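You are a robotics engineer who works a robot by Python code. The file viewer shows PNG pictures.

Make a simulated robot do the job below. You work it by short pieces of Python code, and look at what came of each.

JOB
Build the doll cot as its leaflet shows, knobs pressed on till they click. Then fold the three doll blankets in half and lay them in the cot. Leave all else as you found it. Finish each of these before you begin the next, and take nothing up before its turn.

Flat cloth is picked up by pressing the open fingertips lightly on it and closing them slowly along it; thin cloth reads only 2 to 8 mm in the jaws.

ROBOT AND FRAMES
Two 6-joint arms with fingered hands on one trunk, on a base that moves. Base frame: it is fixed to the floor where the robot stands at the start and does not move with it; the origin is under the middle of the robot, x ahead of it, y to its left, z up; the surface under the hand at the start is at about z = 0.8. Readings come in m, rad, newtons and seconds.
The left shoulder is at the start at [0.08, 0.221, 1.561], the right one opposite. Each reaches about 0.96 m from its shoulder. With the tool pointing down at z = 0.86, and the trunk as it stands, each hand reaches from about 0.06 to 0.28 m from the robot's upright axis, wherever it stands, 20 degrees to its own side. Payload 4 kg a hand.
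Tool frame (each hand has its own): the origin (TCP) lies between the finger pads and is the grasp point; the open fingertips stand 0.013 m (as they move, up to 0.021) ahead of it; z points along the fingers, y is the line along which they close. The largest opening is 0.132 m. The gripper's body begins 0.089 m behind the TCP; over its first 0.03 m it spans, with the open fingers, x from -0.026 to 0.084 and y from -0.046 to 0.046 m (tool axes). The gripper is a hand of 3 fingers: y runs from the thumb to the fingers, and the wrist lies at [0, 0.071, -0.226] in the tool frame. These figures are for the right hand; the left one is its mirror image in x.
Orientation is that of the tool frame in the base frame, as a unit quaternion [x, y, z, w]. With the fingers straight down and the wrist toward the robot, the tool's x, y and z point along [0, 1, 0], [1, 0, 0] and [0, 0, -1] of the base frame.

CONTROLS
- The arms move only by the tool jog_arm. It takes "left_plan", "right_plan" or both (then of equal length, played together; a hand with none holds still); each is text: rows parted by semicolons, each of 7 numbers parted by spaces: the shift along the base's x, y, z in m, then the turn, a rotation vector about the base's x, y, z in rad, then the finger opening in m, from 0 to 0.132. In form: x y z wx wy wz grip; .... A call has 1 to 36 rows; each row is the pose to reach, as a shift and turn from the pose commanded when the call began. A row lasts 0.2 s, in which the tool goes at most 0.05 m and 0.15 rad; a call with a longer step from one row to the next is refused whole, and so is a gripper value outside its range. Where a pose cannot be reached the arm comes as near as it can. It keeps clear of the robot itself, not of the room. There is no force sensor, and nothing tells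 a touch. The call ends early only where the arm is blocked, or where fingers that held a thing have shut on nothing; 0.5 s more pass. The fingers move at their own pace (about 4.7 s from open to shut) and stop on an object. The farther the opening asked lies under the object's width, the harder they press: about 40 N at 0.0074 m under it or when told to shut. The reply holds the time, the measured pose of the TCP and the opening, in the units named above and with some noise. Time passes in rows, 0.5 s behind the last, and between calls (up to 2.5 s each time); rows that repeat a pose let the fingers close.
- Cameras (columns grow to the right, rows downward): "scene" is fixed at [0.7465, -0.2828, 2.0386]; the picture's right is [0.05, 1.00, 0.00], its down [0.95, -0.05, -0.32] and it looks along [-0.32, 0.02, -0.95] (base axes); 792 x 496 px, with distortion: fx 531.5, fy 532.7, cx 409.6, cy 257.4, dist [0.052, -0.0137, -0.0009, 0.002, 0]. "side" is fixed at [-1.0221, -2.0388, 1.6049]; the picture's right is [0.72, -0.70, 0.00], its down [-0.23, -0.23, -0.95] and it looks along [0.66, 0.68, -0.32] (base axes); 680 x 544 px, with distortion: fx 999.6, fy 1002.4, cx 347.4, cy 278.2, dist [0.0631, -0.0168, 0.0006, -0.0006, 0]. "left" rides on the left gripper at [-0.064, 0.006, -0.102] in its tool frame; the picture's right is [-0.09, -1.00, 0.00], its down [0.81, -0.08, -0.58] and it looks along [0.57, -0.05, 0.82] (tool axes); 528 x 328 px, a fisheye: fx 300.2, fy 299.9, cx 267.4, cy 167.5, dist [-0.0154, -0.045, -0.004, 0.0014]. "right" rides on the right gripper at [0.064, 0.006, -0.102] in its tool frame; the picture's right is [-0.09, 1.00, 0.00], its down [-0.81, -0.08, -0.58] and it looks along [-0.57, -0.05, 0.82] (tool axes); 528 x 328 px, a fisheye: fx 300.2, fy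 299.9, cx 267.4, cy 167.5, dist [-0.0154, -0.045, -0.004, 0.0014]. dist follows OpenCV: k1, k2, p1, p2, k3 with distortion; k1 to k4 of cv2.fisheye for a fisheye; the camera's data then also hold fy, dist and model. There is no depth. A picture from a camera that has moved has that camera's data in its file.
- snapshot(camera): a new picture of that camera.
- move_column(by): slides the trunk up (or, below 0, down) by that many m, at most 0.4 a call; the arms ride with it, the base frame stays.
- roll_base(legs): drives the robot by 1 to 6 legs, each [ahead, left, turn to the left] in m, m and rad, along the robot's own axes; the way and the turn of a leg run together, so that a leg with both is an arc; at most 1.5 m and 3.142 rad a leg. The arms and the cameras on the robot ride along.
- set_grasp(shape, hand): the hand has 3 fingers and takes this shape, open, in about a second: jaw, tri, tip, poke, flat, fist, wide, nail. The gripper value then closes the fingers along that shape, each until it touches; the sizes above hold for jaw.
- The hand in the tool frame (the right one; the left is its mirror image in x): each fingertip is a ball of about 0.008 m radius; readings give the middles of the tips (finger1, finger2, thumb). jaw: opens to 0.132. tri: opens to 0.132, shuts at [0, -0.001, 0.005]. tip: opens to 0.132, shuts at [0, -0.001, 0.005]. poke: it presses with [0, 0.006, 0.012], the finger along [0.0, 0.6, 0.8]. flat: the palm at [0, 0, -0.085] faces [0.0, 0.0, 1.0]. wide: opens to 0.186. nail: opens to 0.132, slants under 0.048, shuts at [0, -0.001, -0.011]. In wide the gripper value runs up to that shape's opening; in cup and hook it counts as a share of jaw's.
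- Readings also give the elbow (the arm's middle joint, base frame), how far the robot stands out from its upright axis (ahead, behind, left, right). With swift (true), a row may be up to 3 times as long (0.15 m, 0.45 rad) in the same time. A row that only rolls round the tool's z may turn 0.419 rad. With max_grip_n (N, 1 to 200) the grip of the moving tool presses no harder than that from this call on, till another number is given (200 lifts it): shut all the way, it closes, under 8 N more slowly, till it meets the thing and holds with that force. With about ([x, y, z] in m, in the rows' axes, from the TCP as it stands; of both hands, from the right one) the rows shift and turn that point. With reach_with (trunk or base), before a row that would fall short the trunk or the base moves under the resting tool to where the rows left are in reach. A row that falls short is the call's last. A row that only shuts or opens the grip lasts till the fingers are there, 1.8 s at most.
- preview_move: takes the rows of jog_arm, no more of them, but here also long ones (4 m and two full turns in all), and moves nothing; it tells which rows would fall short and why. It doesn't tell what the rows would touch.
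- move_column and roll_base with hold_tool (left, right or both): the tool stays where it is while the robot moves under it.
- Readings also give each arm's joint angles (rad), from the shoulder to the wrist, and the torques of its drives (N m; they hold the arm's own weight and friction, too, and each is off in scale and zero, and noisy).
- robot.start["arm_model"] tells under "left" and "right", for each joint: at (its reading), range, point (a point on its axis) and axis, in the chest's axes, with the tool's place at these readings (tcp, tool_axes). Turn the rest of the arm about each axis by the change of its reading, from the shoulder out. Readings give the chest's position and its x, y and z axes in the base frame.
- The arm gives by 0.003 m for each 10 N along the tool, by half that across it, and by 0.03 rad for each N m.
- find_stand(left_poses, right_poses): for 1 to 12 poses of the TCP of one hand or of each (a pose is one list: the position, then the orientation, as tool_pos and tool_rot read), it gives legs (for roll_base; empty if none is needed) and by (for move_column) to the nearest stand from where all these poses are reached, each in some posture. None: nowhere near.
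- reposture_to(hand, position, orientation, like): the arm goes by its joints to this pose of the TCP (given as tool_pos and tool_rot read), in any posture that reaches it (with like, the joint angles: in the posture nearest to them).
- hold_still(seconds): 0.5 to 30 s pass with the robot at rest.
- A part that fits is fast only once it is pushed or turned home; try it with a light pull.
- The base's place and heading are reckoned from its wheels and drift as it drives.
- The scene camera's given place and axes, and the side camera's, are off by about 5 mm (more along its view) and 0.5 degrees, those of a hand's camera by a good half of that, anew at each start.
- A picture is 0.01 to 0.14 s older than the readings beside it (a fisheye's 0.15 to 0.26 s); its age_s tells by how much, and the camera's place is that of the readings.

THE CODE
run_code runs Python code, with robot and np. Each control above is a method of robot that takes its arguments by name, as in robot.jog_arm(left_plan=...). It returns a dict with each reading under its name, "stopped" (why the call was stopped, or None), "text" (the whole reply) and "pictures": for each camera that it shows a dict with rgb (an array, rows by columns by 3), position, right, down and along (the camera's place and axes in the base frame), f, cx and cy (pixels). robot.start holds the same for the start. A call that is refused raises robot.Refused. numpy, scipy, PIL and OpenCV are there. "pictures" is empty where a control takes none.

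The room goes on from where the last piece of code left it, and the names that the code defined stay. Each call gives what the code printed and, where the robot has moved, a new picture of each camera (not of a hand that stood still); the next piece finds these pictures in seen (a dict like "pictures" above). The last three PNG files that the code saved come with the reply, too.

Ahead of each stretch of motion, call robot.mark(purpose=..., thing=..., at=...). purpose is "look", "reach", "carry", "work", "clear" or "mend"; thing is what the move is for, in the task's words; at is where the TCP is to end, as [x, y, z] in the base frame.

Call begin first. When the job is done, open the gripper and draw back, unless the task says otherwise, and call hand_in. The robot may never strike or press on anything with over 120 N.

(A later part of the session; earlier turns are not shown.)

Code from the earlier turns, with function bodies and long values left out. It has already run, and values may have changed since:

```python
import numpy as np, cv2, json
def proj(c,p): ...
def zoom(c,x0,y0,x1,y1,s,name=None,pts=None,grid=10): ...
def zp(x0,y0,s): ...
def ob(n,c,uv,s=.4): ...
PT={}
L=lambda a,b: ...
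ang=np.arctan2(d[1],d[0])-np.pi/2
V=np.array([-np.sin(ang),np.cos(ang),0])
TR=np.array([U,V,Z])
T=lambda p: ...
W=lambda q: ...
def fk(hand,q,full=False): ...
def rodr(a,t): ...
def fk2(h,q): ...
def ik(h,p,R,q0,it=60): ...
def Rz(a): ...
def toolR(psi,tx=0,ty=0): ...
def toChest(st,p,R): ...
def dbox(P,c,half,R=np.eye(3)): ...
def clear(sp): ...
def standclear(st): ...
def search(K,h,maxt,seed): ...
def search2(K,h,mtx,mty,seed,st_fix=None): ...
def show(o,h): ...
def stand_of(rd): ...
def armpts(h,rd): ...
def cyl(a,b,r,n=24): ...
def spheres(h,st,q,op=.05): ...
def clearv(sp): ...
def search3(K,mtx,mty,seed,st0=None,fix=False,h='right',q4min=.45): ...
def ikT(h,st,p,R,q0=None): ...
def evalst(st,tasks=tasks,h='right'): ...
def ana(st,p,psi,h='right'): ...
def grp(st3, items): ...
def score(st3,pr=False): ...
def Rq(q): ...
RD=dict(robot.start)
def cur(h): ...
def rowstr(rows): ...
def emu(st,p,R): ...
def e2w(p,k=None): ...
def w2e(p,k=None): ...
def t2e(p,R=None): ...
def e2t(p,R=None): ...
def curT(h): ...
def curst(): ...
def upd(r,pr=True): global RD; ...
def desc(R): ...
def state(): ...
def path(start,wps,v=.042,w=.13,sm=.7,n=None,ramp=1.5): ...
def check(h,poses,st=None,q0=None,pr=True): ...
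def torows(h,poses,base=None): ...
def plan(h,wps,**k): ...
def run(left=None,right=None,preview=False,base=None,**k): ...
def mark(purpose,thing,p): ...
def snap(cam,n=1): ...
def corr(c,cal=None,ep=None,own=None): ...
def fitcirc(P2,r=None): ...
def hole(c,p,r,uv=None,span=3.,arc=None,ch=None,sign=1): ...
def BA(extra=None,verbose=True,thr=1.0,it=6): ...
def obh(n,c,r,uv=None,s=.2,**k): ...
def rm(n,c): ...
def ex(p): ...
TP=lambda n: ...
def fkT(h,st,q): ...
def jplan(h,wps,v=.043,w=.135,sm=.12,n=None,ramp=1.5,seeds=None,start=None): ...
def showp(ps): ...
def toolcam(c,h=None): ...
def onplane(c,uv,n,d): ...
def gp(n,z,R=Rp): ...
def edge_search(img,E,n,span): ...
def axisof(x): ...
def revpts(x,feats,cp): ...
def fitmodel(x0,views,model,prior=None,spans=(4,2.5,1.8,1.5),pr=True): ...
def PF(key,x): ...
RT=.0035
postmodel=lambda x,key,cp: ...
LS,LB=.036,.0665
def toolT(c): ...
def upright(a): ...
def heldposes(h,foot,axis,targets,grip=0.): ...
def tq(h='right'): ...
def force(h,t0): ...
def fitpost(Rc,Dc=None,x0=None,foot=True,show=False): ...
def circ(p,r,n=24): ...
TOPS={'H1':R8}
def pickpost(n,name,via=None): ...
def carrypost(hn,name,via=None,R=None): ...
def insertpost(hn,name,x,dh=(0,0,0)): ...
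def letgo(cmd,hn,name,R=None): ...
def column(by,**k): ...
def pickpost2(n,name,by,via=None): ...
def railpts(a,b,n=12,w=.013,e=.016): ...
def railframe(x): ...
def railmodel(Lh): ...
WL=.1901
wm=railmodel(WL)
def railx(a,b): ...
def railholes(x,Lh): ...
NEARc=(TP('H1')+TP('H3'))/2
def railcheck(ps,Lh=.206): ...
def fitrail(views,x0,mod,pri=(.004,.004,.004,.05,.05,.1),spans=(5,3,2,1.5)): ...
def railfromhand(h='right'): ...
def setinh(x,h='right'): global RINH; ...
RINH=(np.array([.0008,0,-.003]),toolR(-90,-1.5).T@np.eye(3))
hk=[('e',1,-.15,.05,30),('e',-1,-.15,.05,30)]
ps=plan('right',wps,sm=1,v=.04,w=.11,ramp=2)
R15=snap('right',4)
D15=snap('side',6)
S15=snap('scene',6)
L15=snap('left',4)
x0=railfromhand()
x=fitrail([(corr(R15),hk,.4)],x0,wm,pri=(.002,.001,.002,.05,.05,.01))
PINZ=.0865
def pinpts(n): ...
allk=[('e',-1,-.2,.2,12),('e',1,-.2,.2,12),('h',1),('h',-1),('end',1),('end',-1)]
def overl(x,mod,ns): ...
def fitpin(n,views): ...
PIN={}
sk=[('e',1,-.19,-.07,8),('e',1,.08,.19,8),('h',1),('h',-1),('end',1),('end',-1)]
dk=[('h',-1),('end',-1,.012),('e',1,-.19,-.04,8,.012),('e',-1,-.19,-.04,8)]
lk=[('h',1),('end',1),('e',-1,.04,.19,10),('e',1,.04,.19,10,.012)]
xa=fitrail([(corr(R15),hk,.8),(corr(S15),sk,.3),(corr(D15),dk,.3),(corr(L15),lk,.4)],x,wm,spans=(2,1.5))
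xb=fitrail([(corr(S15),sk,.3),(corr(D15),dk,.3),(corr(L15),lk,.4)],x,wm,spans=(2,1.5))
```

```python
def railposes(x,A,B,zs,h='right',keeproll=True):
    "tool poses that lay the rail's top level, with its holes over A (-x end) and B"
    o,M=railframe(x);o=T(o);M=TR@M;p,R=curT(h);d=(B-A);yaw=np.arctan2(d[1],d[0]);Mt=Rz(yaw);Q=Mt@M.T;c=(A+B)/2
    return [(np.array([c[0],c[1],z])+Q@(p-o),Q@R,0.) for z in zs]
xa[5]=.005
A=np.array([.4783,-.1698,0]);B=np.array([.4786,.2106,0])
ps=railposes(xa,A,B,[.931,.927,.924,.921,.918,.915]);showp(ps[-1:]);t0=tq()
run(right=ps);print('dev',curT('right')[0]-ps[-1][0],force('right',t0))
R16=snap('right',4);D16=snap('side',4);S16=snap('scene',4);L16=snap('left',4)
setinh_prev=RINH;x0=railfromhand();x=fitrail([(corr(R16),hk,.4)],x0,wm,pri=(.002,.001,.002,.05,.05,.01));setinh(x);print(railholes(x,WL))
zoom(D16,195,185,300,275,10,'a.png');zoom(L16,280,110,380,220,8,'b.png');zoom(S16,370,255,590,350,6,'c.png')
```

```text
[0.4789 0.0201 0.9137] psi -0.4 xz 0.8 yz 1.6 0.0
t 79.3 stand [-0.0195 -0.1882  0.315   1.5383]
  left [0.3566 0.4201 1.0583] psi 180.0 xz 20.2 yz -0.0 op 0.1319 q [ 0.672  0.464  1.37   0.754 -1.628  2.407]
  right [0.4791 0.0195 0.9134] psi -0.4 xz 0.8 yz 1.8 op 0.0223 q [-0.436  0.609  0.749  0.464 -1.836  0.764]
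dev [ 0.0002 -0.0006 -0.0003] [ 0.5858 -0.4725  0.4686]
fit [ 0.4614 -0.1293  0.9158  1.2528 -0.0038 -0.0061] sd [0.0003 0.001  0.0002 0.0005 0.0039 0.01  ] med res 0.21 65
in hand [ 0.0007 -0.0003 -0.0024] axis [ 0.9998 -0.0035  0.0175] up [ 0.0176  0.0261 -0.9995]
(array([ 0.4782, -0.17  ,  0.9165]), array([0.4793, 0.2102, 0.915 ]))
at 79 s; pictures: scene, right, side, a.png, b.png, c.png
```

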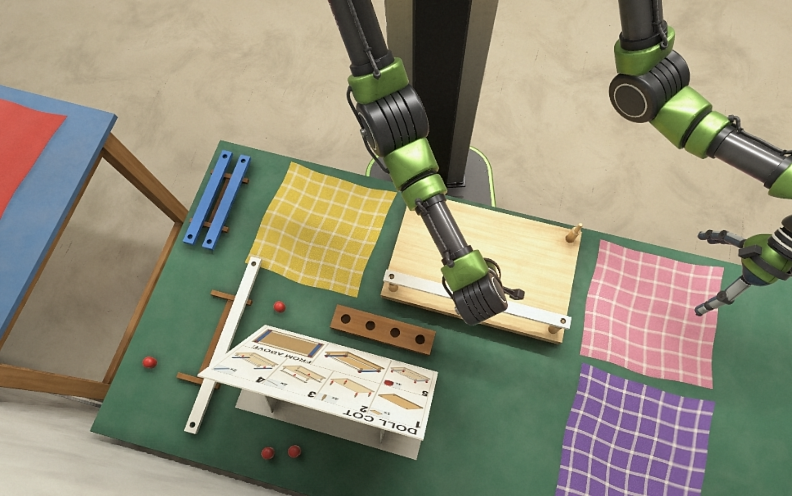

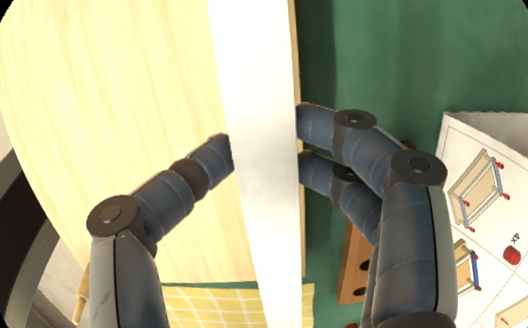

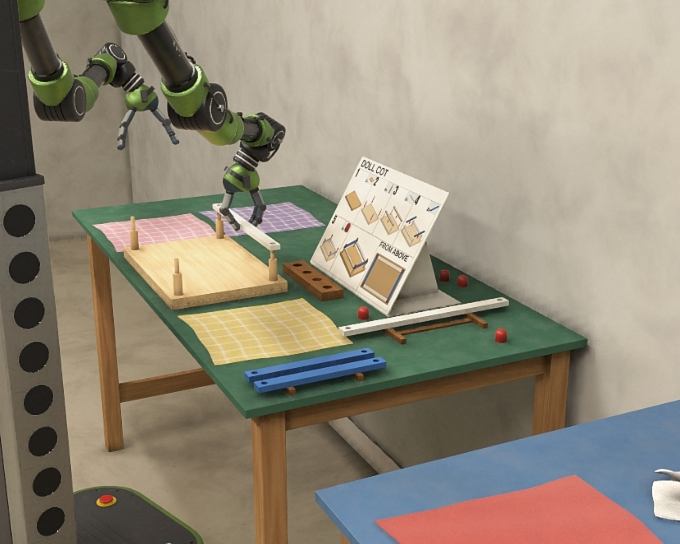

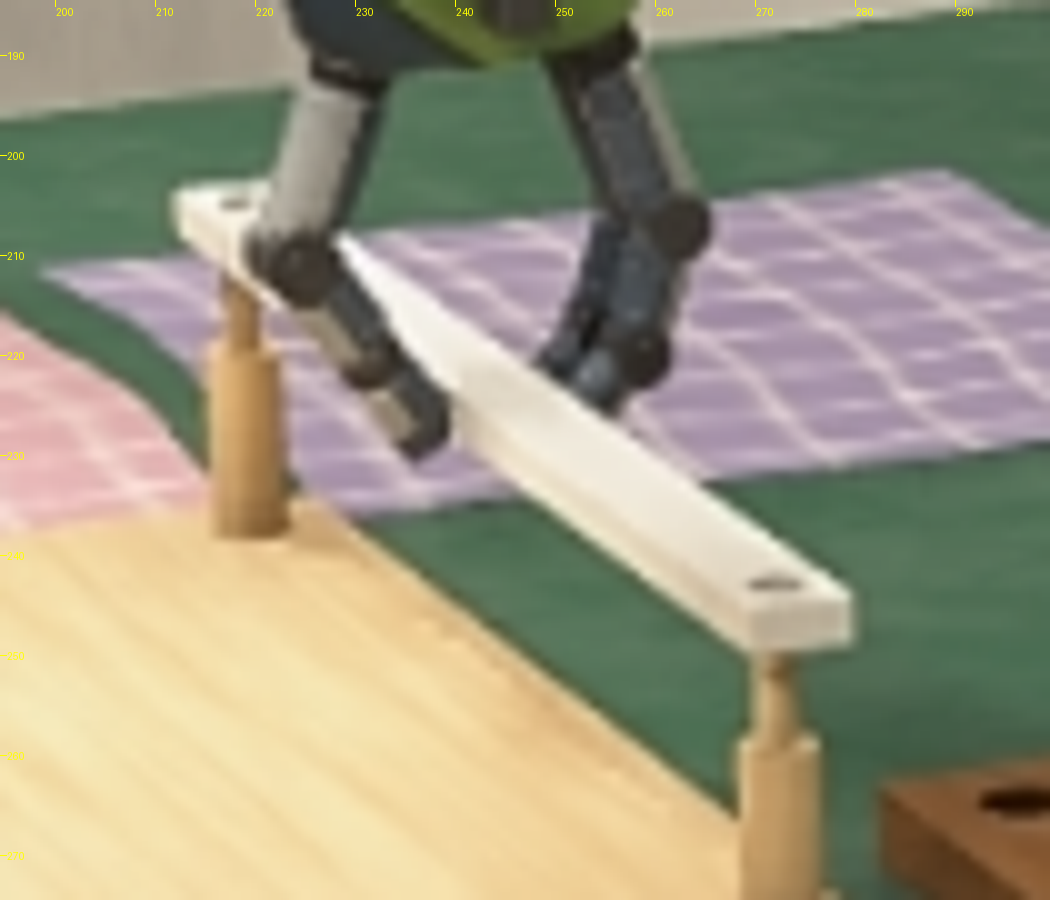

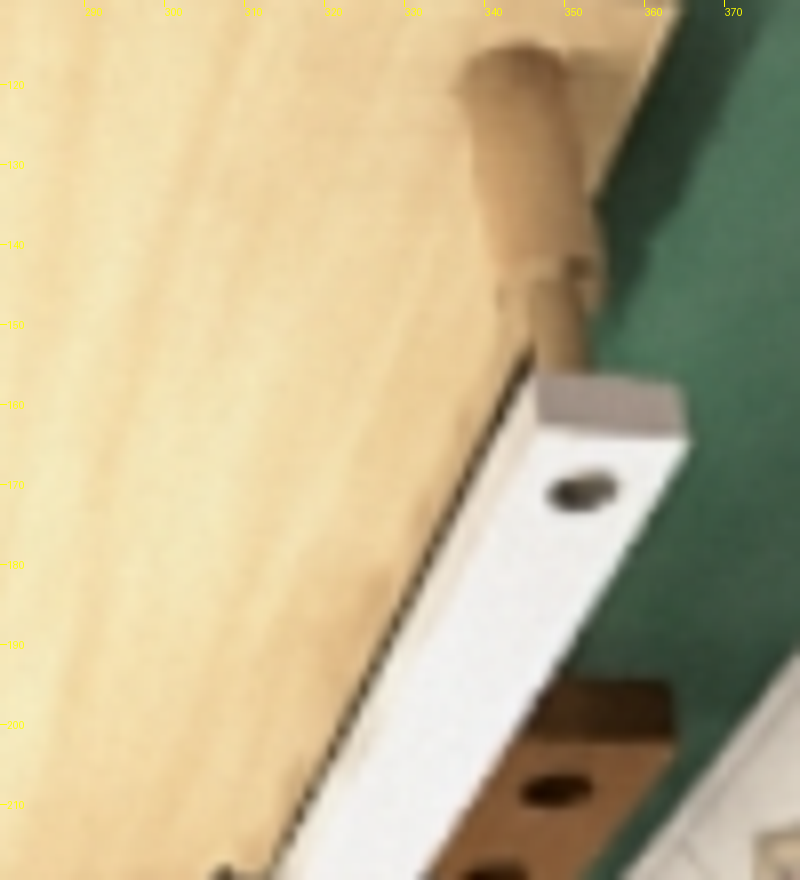

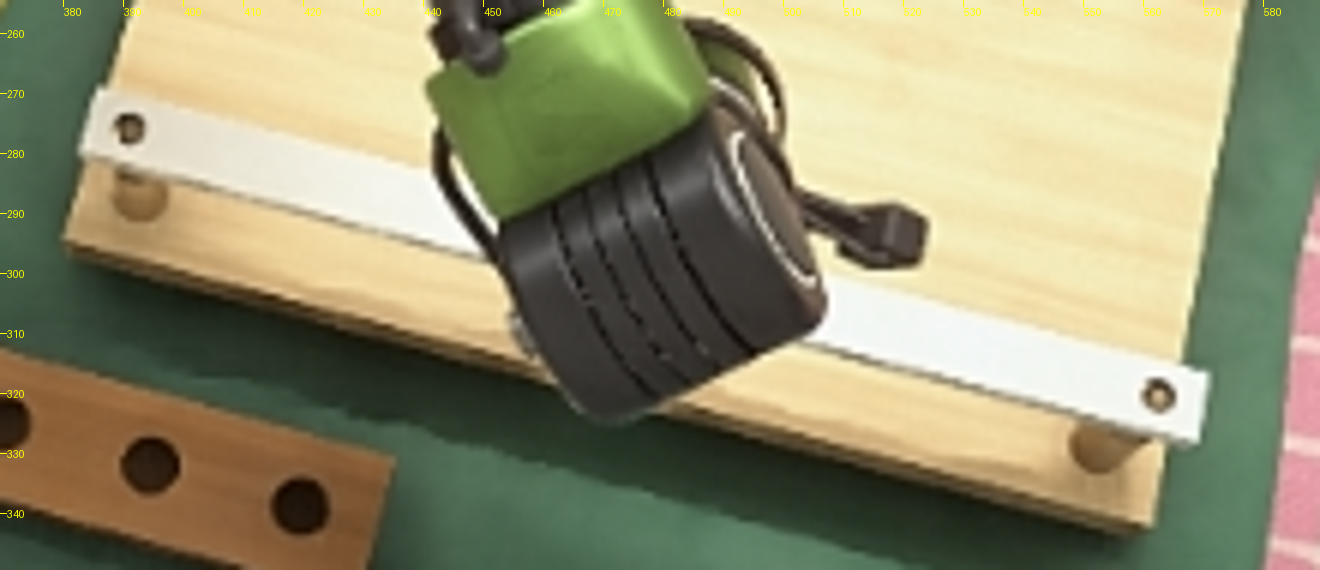

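```python
def seatrail(name,x,A,B,ztop,op=.04):
    z0=railframe(x)[0][2];zs=list(np.arange(z0-.005,ztop,-.007))+[ztop-.0005]
    ps=railposes(x,A,B,zs);t0=tq();q,Rq_,_=ps[-1]
    run(right=ps);dev=curT('right')[0]-q;print('dev',dev,force('right',t0));assert dev[2]<.004
    up=q+[0,0,.05];mark('clear',name,up)
    run(right=[(q,Rq_,op)]+path((q,Rq_,op),[(up,Rq_,op)],v=.025,ramp=1),base={'right':(q,Rq_)})
seatrail('first white rail',x,A,B,.887)
S17=snap('scene',6);D17=snap('side',4)
x0=railx(PT['w1n'],PT['w1f']);x0[:3]+=V*.003
xw1=fitrail([(corr(S17),[('h',1),('h',-1),('end',1),('end',-1),('e',1,-.19,0,10),('e',1,.1,.19,6)],.3)],x0,wm,pri=(.003,.003,.0003,.03,.001,.001));print(railholes(xw1,WL),TP('Lf1'))
zoom(D17,115,195,295,305,7,'a.png');zoom(S17,170,240,290,450,5,'b.png',pts=proj(corr(S17),wm(xw1,allk,0)[0]))
```

```text
t 80.7 stand [-0.0198 -0.1882  0.3149  1.5384]
  left [0.3564 0.4201 1.0585] psi 180.0 xz 20.2 yz -0.0 op 0.1319 q [ 0.672  0.464  1.37   0.754 -1.628  2.407]
  right [0.4793 0.0202 0.8847] psi -0.4 xz 1.0 yz 1.3 op 0.0225 q [-0.431  0.7    0.49   0.457 -1.693  0.682]
dev [0.0005 0.0004 0.0006] [-0.895  -0.1306  2.6122]
t 83.1 stand [-0.0197 -0.1881  0.315   1.5383]
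  left [0.3566 0.4202 1.0583] psi 180.0 xz 20.2 yz -0.0 op 0.1319 q [ 0.672  0.464  1.37   0.754 -1.628  2.407]
  right [0.4782 0.0199 0.9337] psi -0.4 xz 1.0 yz 1.3 op 0.0403 q [-0.433  0.586  0.846  0.485 -1.909  0.798]
fit [ 0.5054 -0.7021  0.8212 -0.3072 -0.0001 -0.    ] sd [0.0002 0.0002 0.0003 0.0011 0.001  0.001 ] med res 0.29 62
(array([ 0.5081, -0.5123,  0.8212]), array([ 0.8883, -0.5092,  0.8212])) [ 0.6385 -0.4392  0.8045]
at 83 s; pictures: scene, right, side, a.png, b.png
```

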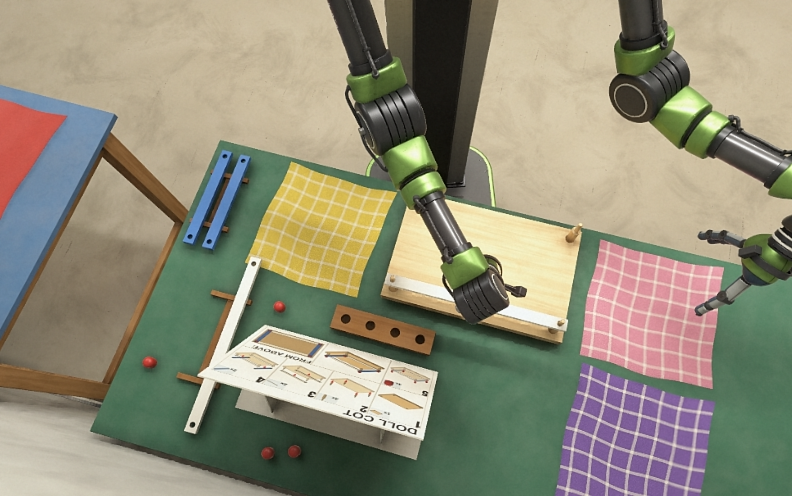

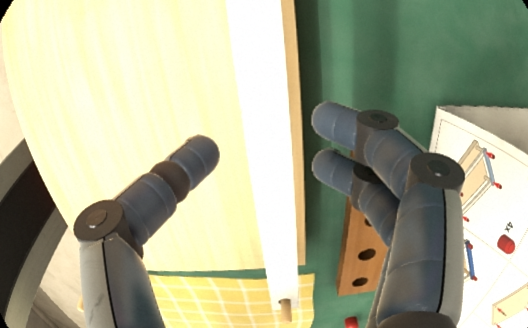

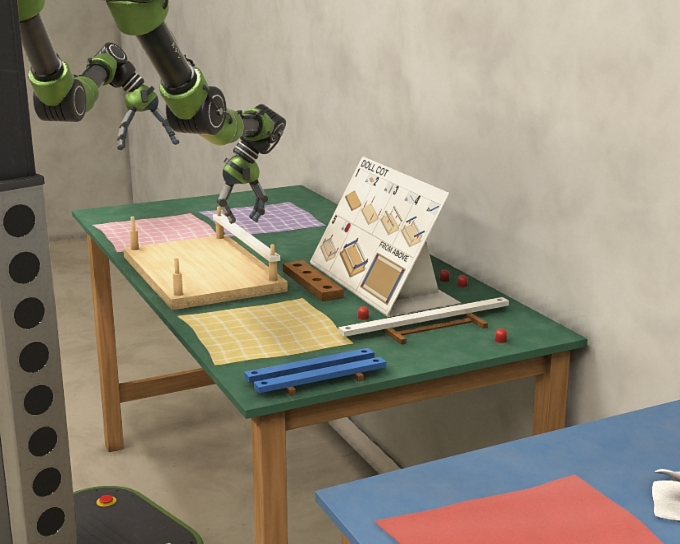

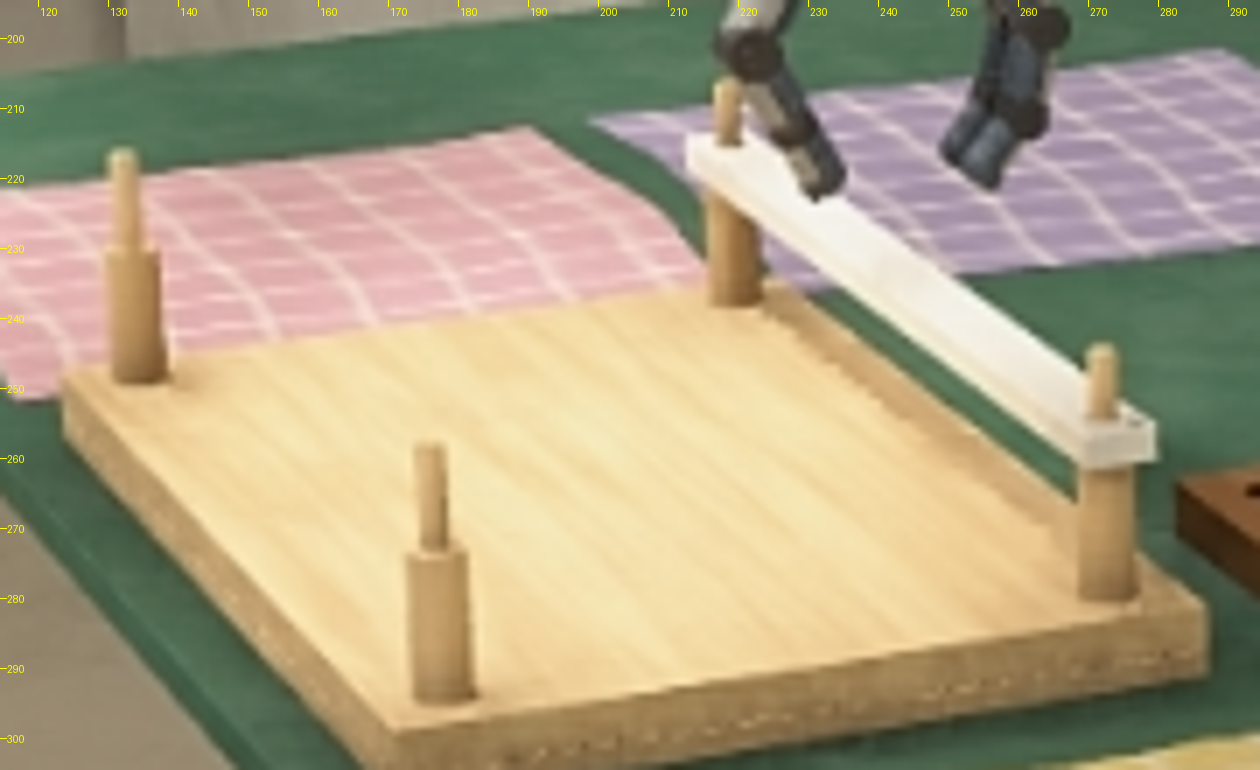

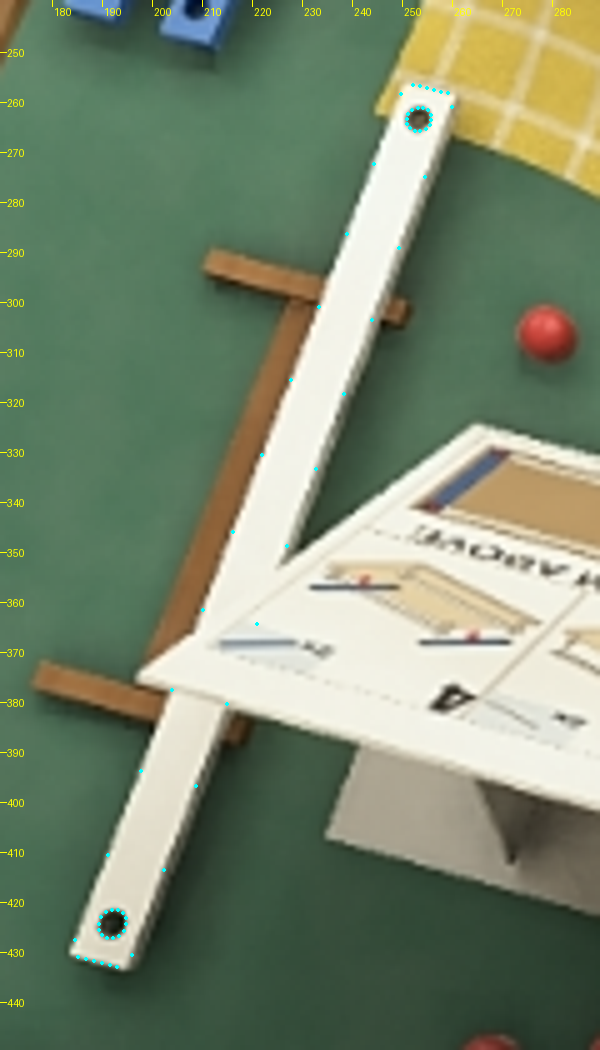

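```python
import inspect
def spheres(h,st,q,op=.05):
    p,R,pts,axs=fk2(h,q);o=[]
    def seg(a,b,r,n):
        for t in np.linspace(0,1,n): o.append(np.r_[a+(b-a)*t,r])
    seg(pts[1],pts[3],.055,6); seg(pts[3]-axs[3]*.02,pts[3]+axs[3]*.02,.056,2)
    w=pts[5];fa=(w-pts[4])/np.linalg.norm(w-pts[4])
    seg(pts[3],pts[4],.047,3);seg(pts[4],pts[4]+fa*.03,.04,2);seg(pts[4]+fa*.05,w-fa*.09,.029,9);seg(w-fa*.07,w-fa*.04,.038,2)
    seg(w-axs[5]*.012,w+axs[5]*.012,.04,3);seg(w,pts[6],.034,3)
    sx=1 if h=='right' else -1
    tl=lambda x,y,z:p+R@np.array([x*sx,y,z])
    seg(pts[6],tl(0,0,-.115),.038,3);seg(tl(.066,.006,-.105),tl(.04,.006,-.125),.019,2);m=.038+op*.2
    for x in(-.012,.012):
        seg(tl(x,.03,-.1),tl(x,m,-.049),.012,3);seg(tl(x,m,-.049),tl(x,op/2+.008,.005),.009,4)
    seg(tl(0,-.025,-.095),tl(0,-m-.002,-.048),.012,3);seg(tl(0,-m-.002,-.048),tl(0,-op/2-.008,.005),.009,4)
    o=np.array(o);o[:,:3]=o[:,:3]@Rz(st[2]).T+np.array([st[0],st[1],st[3]]);return o
w1=T(xw1[:3])+[.001,.001,0];Rg=toolR(-90+np.degrees(xw1[3]-ang),-1.5)
mark('reach','second white rail',[w1[0],w1[1],.82])
ps=jplan('right',[(np.array([.49,-.06,.955]),toolR(-18,-5),.036),(np.array([.53,-.30,.97]),toolR(-65,-6),.036),(np.array([.62,-.52,.99]),toolR(-90,-4),.036),(np.array([w1[0],w1[1]-.003,1.0]),Rg,.036)]);q=check('right',ps)
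st=curst();print([round(float(clearv(spheres('right',st-[0,0,0,d],q,.036))[:2*len(spheres('right',st,q))].min()),3) for d in np.arange(0,.19,.02)])
run(right=ps);column(-.148)
R18=snap('right',4);c=corr(R18)
key=[('e',1,-.19,.05,30),('e',-1,-.19,.05,30),('h',-1),('end',-1)]
x=fitrail([(c,key,.4)],xw1,wm,pri=(.002,.002,.0004,.02,.002,.002));print(railholes(x,WL),T(x[:3]))
zoom(R18,0,0,430,328,3,'a.png',grid=20,pts=proj(c,wm(x,key,0)[0]))
```

```text
right rows 17 joint margin 0.04 (j5) clearance 0.054 ikerr 0.0000 maxdq 0.24 end [ 0.66  0.72  0.8   0.64 -1.75  1.26]
[0.054, 0.048, 0.041, 0.034, 0.025, 0.018, 0.013, 0.011, 0.012, 0.016]
t 87.1 stand [-0.0196 -0.1906  0.3149  1.5383]
  left [0.3562 0.4189 1.0591] psi 179.9 xz 20.0 yz -0.0 op 0.1319 q [ 0.674  0.464  1.368  0.754 -1.628  2.407]
  right [ 0.6989 -0.5141  1.0009] psi -89.4 xz 0.2 yz 1.6 op 0.0356 q [ 0.653  0.691  0.864  0.641 -1.768  1.279]
t 89.3 stand [-0.019  -0.1906  0.315   1.3906]
  left [0.3572 0.4185 0.9124] psi 179.9 xz 20.0 yz -0.0 op 0.1319 q [ 0.672  0.464  1.372  0.754 -1.63   2.409]
  right [ 0.6996 -0.5143  0.8537] psi -89.3 xz 0.1 yz 1.6 op 0.0356 q [ 0.654  0.691  0.866  0.641 -1.77   1.279]
fit [ 0.5087 -0.7028  0.8211 -0.3091  0.0002  0.    ] sd [0.0008 0.0003 0.0003 0.0005 0.0019 0.002 ] med res 0.32 86
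(array([ 0.5115, -0.5116,  0.821 ]), array([ 0.8917, -0.5093,  0.8211])) [ 0.7016 -0.5105  0.8211]
at 89 s; pictures: scene, right, left, side, a.png
```

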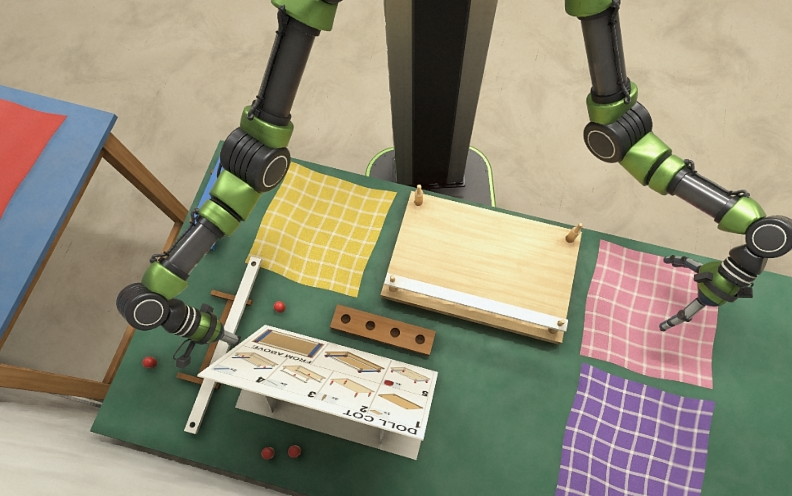

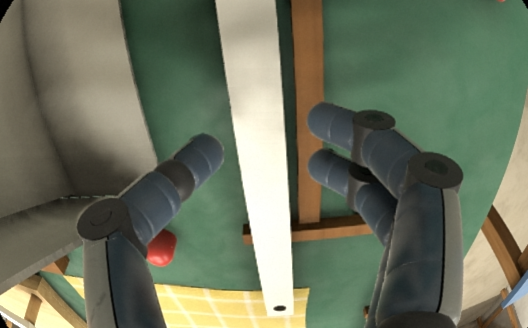

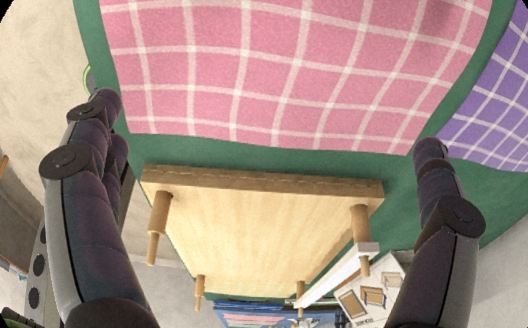

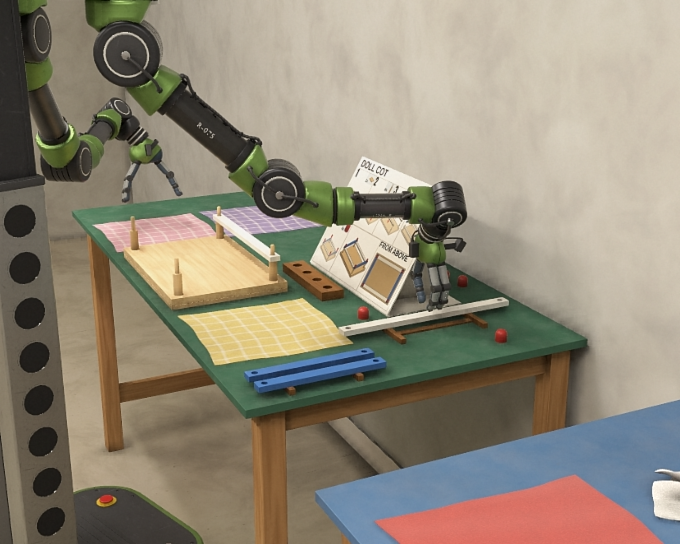

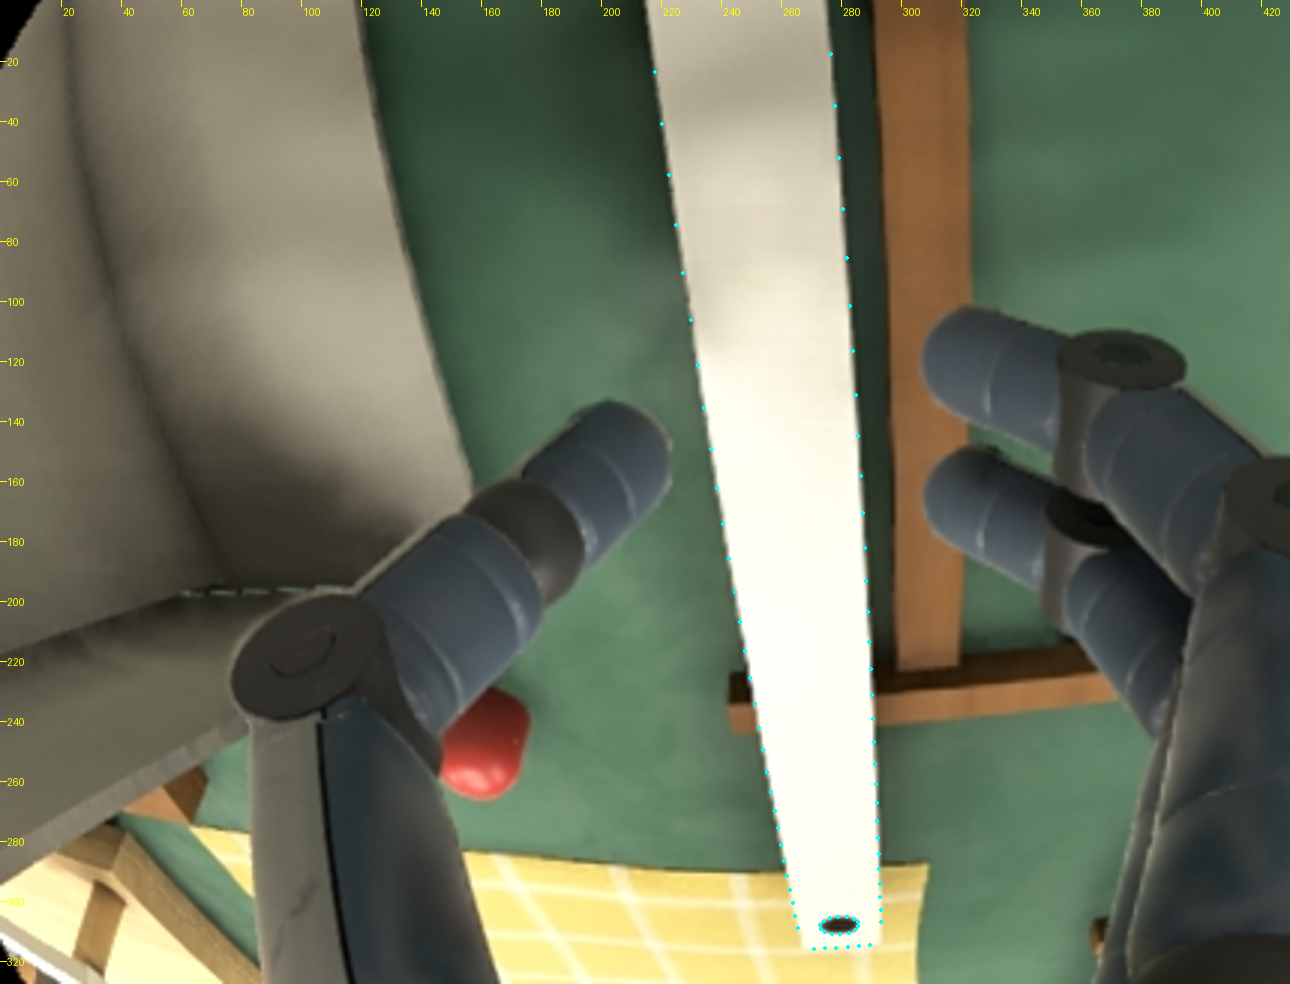

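```python
g=np.array([.6995,-.5108,.8195]);Rg=toolR(-90+np.degrees(x[3]-ang),-1.5)
run(right=[(g+[0,-.001,.02],Rg,.036),(g+[0,0,.006],Rg,.036),(g,Rg,.036),(g,Rg,0.),(g,Rg,0.)],max_grip_n=20);print(RD['right_fingertips'])
assert RD['right_opening']>.018
mark('carry','second white rail',[NEARc[0],NEARc[1],.886])
column(.148)
R19=snap('right',4);x0=railfromhand();x=fitrail([(corr(R19),hk,.4)],x0,wm,pri=(.001,.003,.003,.05,.05,.01));setinh(x)
wps=[(np.array([.50,-.53,.967]),toolR(-95,-8),0.),(np.array([.40,-.28,.96]),toolR(-62,-6),0.),(np.array([.28,-.03,.955]),toolR(-10,-4),0.),(np.array([NEARc[0],NEARc[1],.932]),toolR(-.3,-1.5),0.)]
ps=plan('right',wps,sm=1,v=.04,w=.11,ramp=2);check('right',ps);railcheck(ps);run(right=ps,preview=True)
print(min((p+R@np.array([-.206,0,0]))[0] for p,R,g in ps))
```

```text
t 92.6 stand [-0.0192 -0.1907  0.3149  1.3907]
  left [0.357  0.4184 0.9115] psi 179.9 xz 20.0 yz -0.0 op 0.1319 q [ 0.672  0.464  1.368  0.754 -1.627  2.407]
  right [ 0.6991 -0.5091  0.8184] psi -89.8 xz -0.1 yz 1.6 op 0.0225 q [ 0.646  0.717  0.714  0.63  -1.663  1.22 ]
[[0.0123, 0.0188, 0.0056], [-0.0123, 0.0191, 0.0049], [0.0001, -0.019, 0.0033]]
t 94.9 stand [-0.0192 -0.1908  0.315   1.538 ]
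  left [0.3571 0.4182 1.0578] psi 180.0 xz 20.2 yz -0.0 op 0.1319 q [ 0.672  0.464  1.367  0.754 -1.625  2.407]
  right [ 0.6993 -0.5089  0.9655] psi -89.7 xz -0.1 yz 1.6 op 0.0225 q [ 0.646  0.717  0.712  0.632 -1.662  1.218]
fit [ 0.5078 -0.7012  0.969  -0.3115  0.0087 -0.0024] sd [0.001  0.0003 0.0003 0.0006 0.0041 0.01  ] med res 0.31 66
in hand [ 0.0009  0.0004 -0.0035] axis [ 0.9999  0.002  -0.0103] up [-0.0103  0.0261 -0.9996]
right rows 24 joint margin 0.03 (j5) clearance 0.048 ikerr 0.0000 maxdq 0.22 end [-0.8   0.15  1.48  0.64 -1.9   1.25]
rail clearance leaflet/wall 0.029 pins 0.010
every row is in reach
0.21454280426653266
at 95 s; pictures: scene, right, left, side
```

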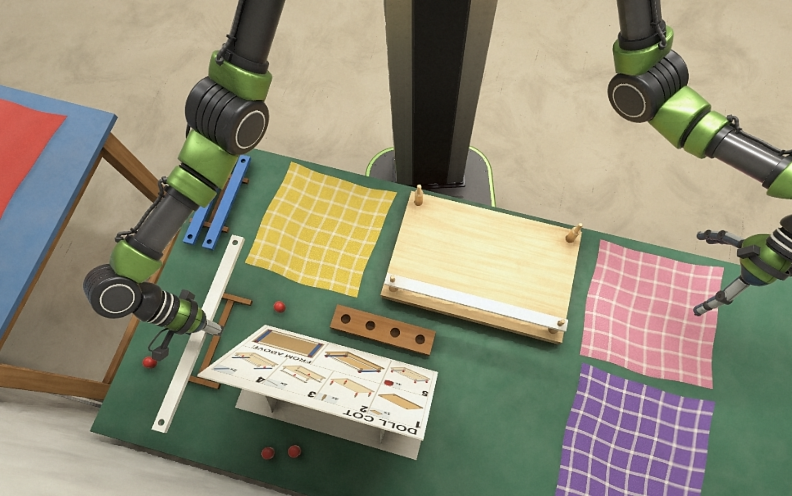

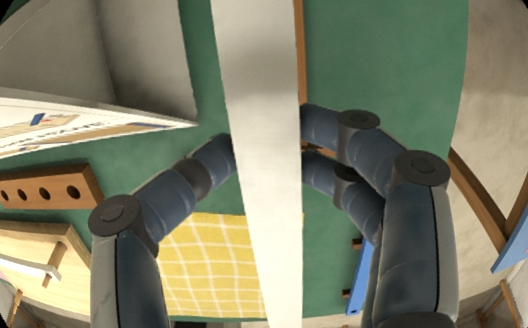

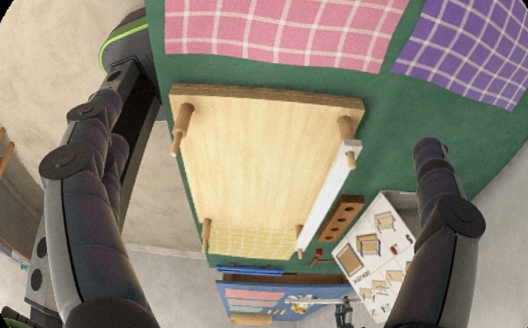

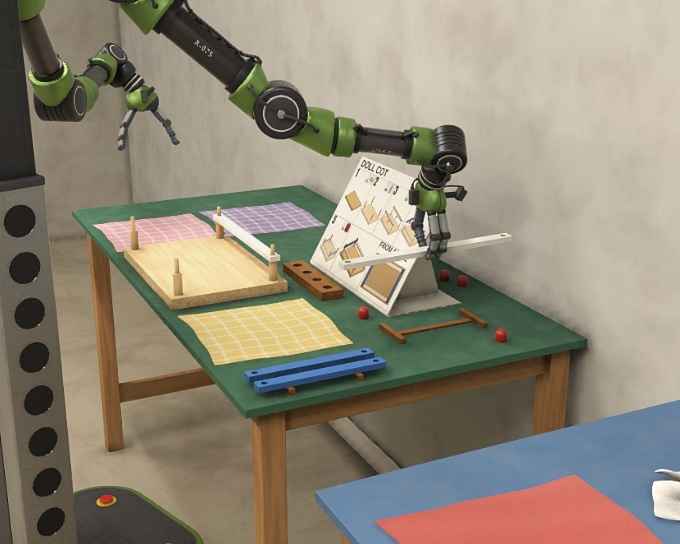

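```python
run(right=ps)
R20=snap('right',4);D20=snap('side',6);S20=snap('scene',6);L20=snap('left',4)
x0=railfromhand();x=fitrail([(corr(R20),hk,.4)],x0,wm,pri=(.002,.001,.002,.05,.05,.01));setinh(x);print(railholes(x,WL))
lk=[('h',1),('end',1),('e',1,.04,.19,10),('e',-1,.04,.19,10,.012)]
sk=[('e',1,-.19,-.13,4),('e',1,.1,.19,6),('h',1),('h',-1),('end',1),('end',-1)]
xa=fitrail([(corr(R20),hk,.8),(corr(S20),sk,.3),(corr(D20),dk,.3),(corr(L20),lk,.4)],x,wm,spans=(3,2,1.5));print(railholes(xa,WL),PIN['H1'],PIN['H3'])
zoom(D20,110,190,215,300,10,'a.png',pts=proj(corr(D20),overl(xa,wm,['H1','H3'])))
zoom(S20,395,165,610,260,7,'b.png',pts=proj(corr(S20),overl(xa,wm,['H1','H3'])))
zoom(L20,150,95,250,270,7,'c.png',pts=proj(corr(L20),overl(xa,wm,['H1','H3'])))
```

```text
t 100.9 stand [-0.0207 -0.1884  0.315   1.5379]
  left [0.3565 0.4199 1.0586] psi 180.0 xz 20.2 yz -0.0 op 0.1319 q [ 0.67   0.466  1.368  0.752 -1.627  2.409]
  right [0.2483 0.0208 0.9325] psi -0.4 xz 0.1 yz 1.5 op 0.0221 q [-0.806  0.152  1.496  0.637 -1.899  1.26 ]
fit [ 0.2431 -0.0564  0.9355  1.248   0.022   0.0005] sd [0.0003 0.001  0.0003 0.0006 0.0042 0.01  ] med res 0.34 66
in hand [ 0.0009  0.0004 -0.0029] axis [ 0.9998  0.0009 -0.0207] up [-0.0207  0.0261 -0.9994]
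(array([ 0.2471, -0.1683,  0.9313]), array([0.25  , 0.2118, 0.9396]))
fit [ 0.2428 -0.0568  0.9352  1.2511  0.0279  0.1238] sd [0.0001 0.0002 0.0002 0.0009 0.0009 0.0255] med res 0.59 192
(array([ 0.2476, -0.1688,  0.9299]), array([0.2493, 0.2113, 0.9405])) [ 0.2473 -0.17    0.9108] [0.2478 0.2106 0.9109]
at 101 s; pictures: scene, right, side, a.png, b.png, c.png
```

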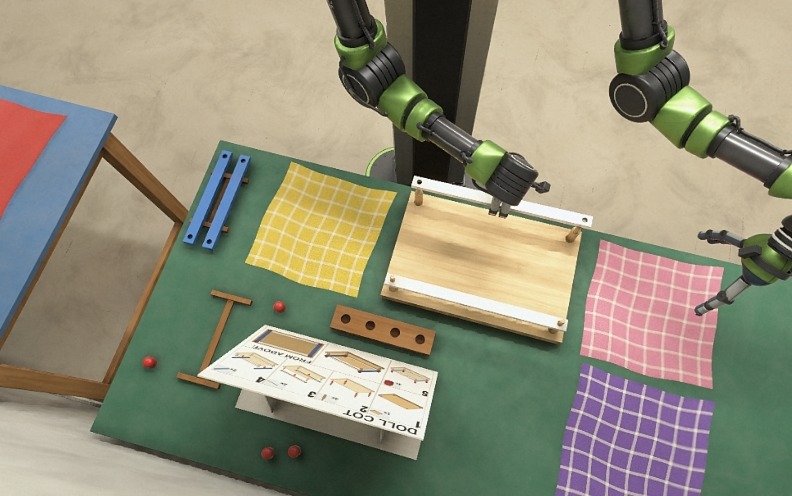

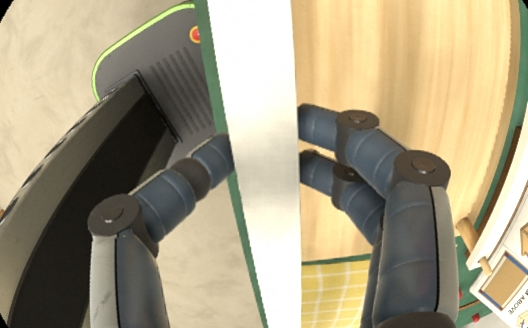

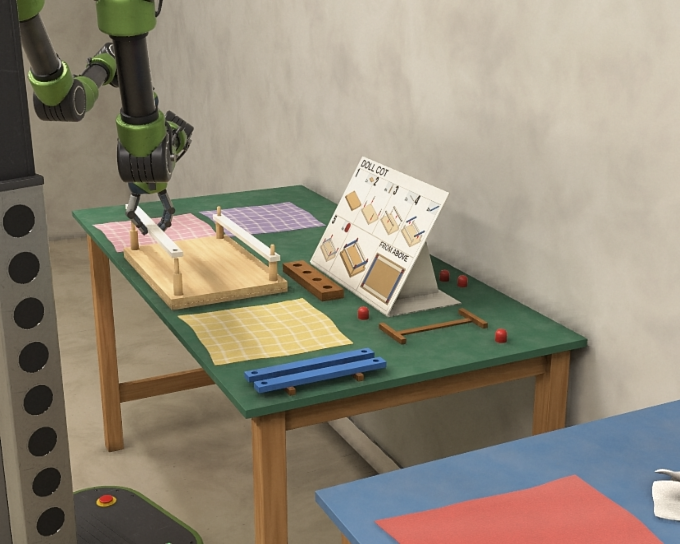

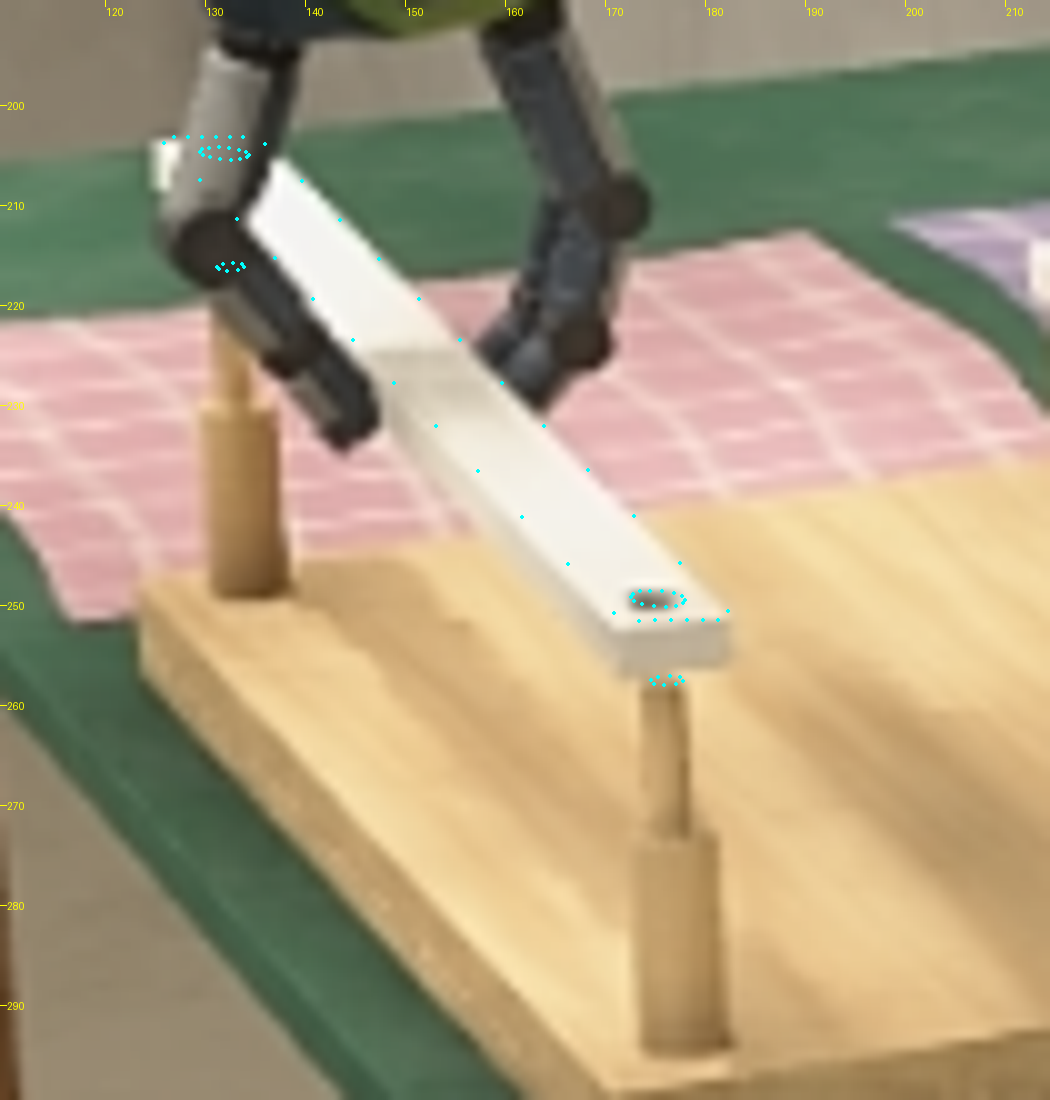

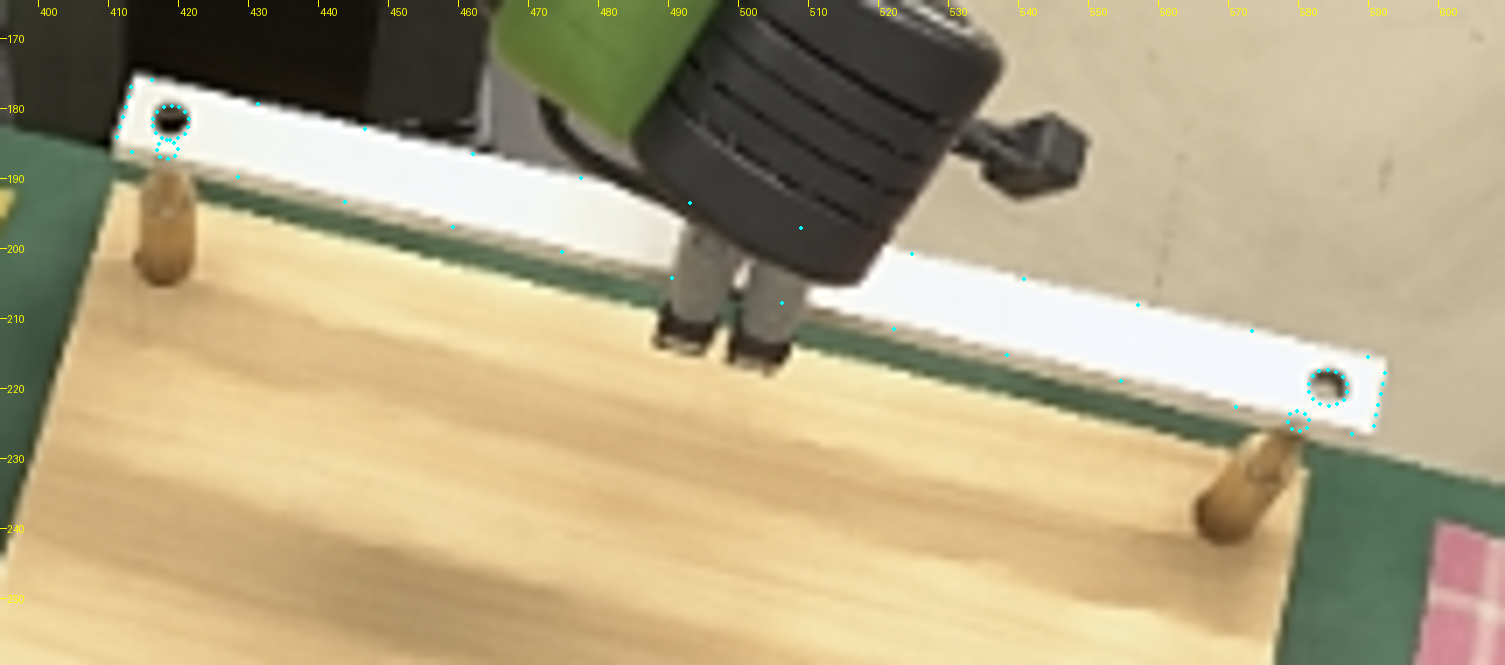

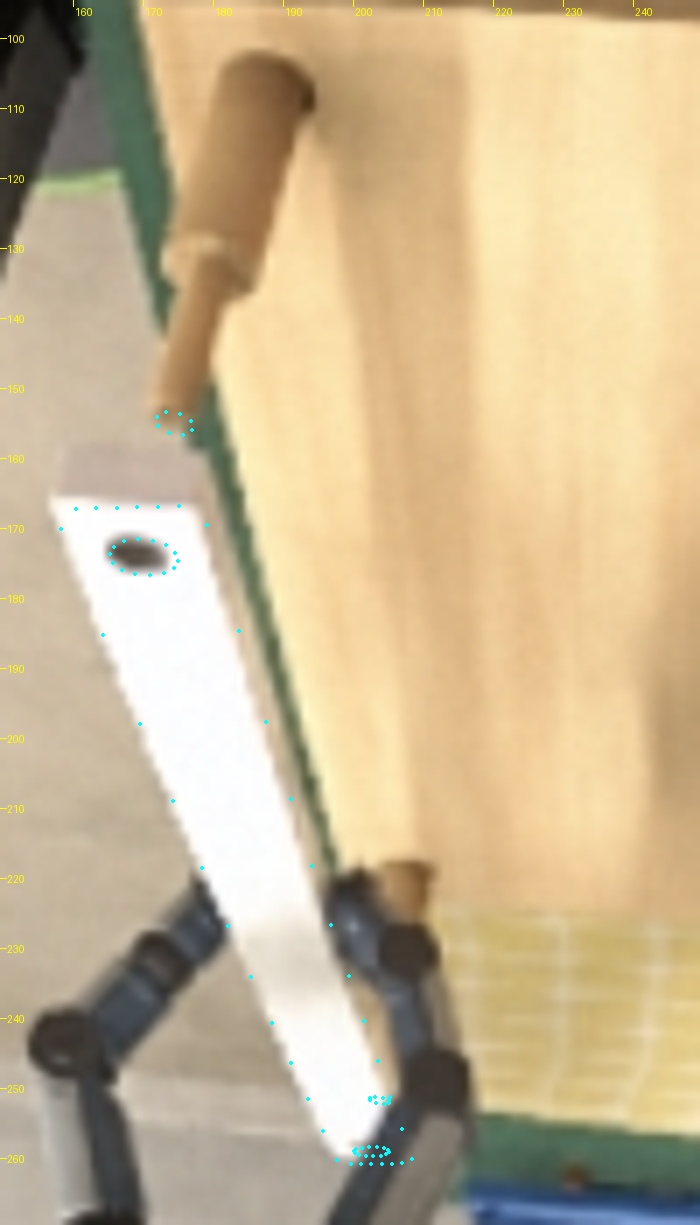

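```python
lk=[('h',1),('end',1),('e',1,.04,.19,10),('e',-1,.04,.19,10,.012)]
sk=[('e',1,-.19,-.13,4),('e',1,.1,.19,6),('h',1),('h',-1),('end',1),('end',-1)]
xa=fitrail([(corr(R20),hk,.8),(corr(S20),sk,.3),(corr(D20),dk,.3),(corr(L20),[('h',1),('end',1)],.4)],x,wm,pri=(.004,.004,.004,.05,.05,.003),spans=(2,1.5));print(railholes(xa,WL))
A=np.array([.2477,-.1699,0]);B=np.array([.2479,.2106,0])
ps=railposes(xa,A,B,[.931,.927,.924,.921,.918,.915]);showp(ps[-1:]);t0=tq()
run(right=ps);print('dev',curT('right')[0]-ps[-1][0],force('right',t0))
R21=snap('right',4);D21=snap('side',4);S21=snap('scene',4);L21=snap('left',4)
x0=railfromhand();x=fitrail([(corr(R21),hk,.4)],x0,wm,pri=(.002,.001,.002,.05,.05,.01));setinh(x);print(railholes(x,WL))
zoom(D21,110,190,215,300,8,'a.png');zoom(L21,150,95,250,220,7,'b.png');zoom(S21,395,165,610,260,6,'c.png')
```

```text
fit [ 0.2427 -0.0569  0.9348  1.2492  0.0279  0.0009] sd [0.0001 0.0002 0.0002 0.0011 0.001  0.0031] med res 0.61 172
(array([ 0.2472, -0.1688,  0.9295]), array([0.2496, 0.2112, 0.9401]))
   [0.2477 0.0199 0.9127] psi -0.0 xz -1.5 yz 1.5 0.0
t 102.5 stand [-0.0207 -0.1884  0.315   1.5379]
  left [0.3565 0.4199 1.0585] psi 180.0 xz 20.2 yz -0.0 op 0.1319 q [ 0.67   0.466  1.368  0.752 -1.627  2.409]
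  right [0.2476 0.019  0.9129] psi 0.2 xz -1.6 yz 1.2 op 0.0221 q [-0.812  0.168  1.415  0.62  -1.871  1.236]
dev [-0.0001 -0.001   0.0002] [ 0.0686  0.1356 -0.4084]
fit [ 0.2418 -0.0579  0.9159  1.2563 -0.0081  0.0045] sd [0.0003 0.001  0.0003 0.0006 0.0044 0.01  ] med res 0.38 66
in hand [ 0.0009  0.0003 -0.0031] axis [ 0.9998  0.0022 -0.0199] up [-0.02    0.0261 -0.9995]
(array([ 0.248 , -0.1702,  0.9175]), array([0.2477, 0.21  , 0.9144]))
at 102 s; pictures: scene, right, side, a.png, b.png, c.png
```

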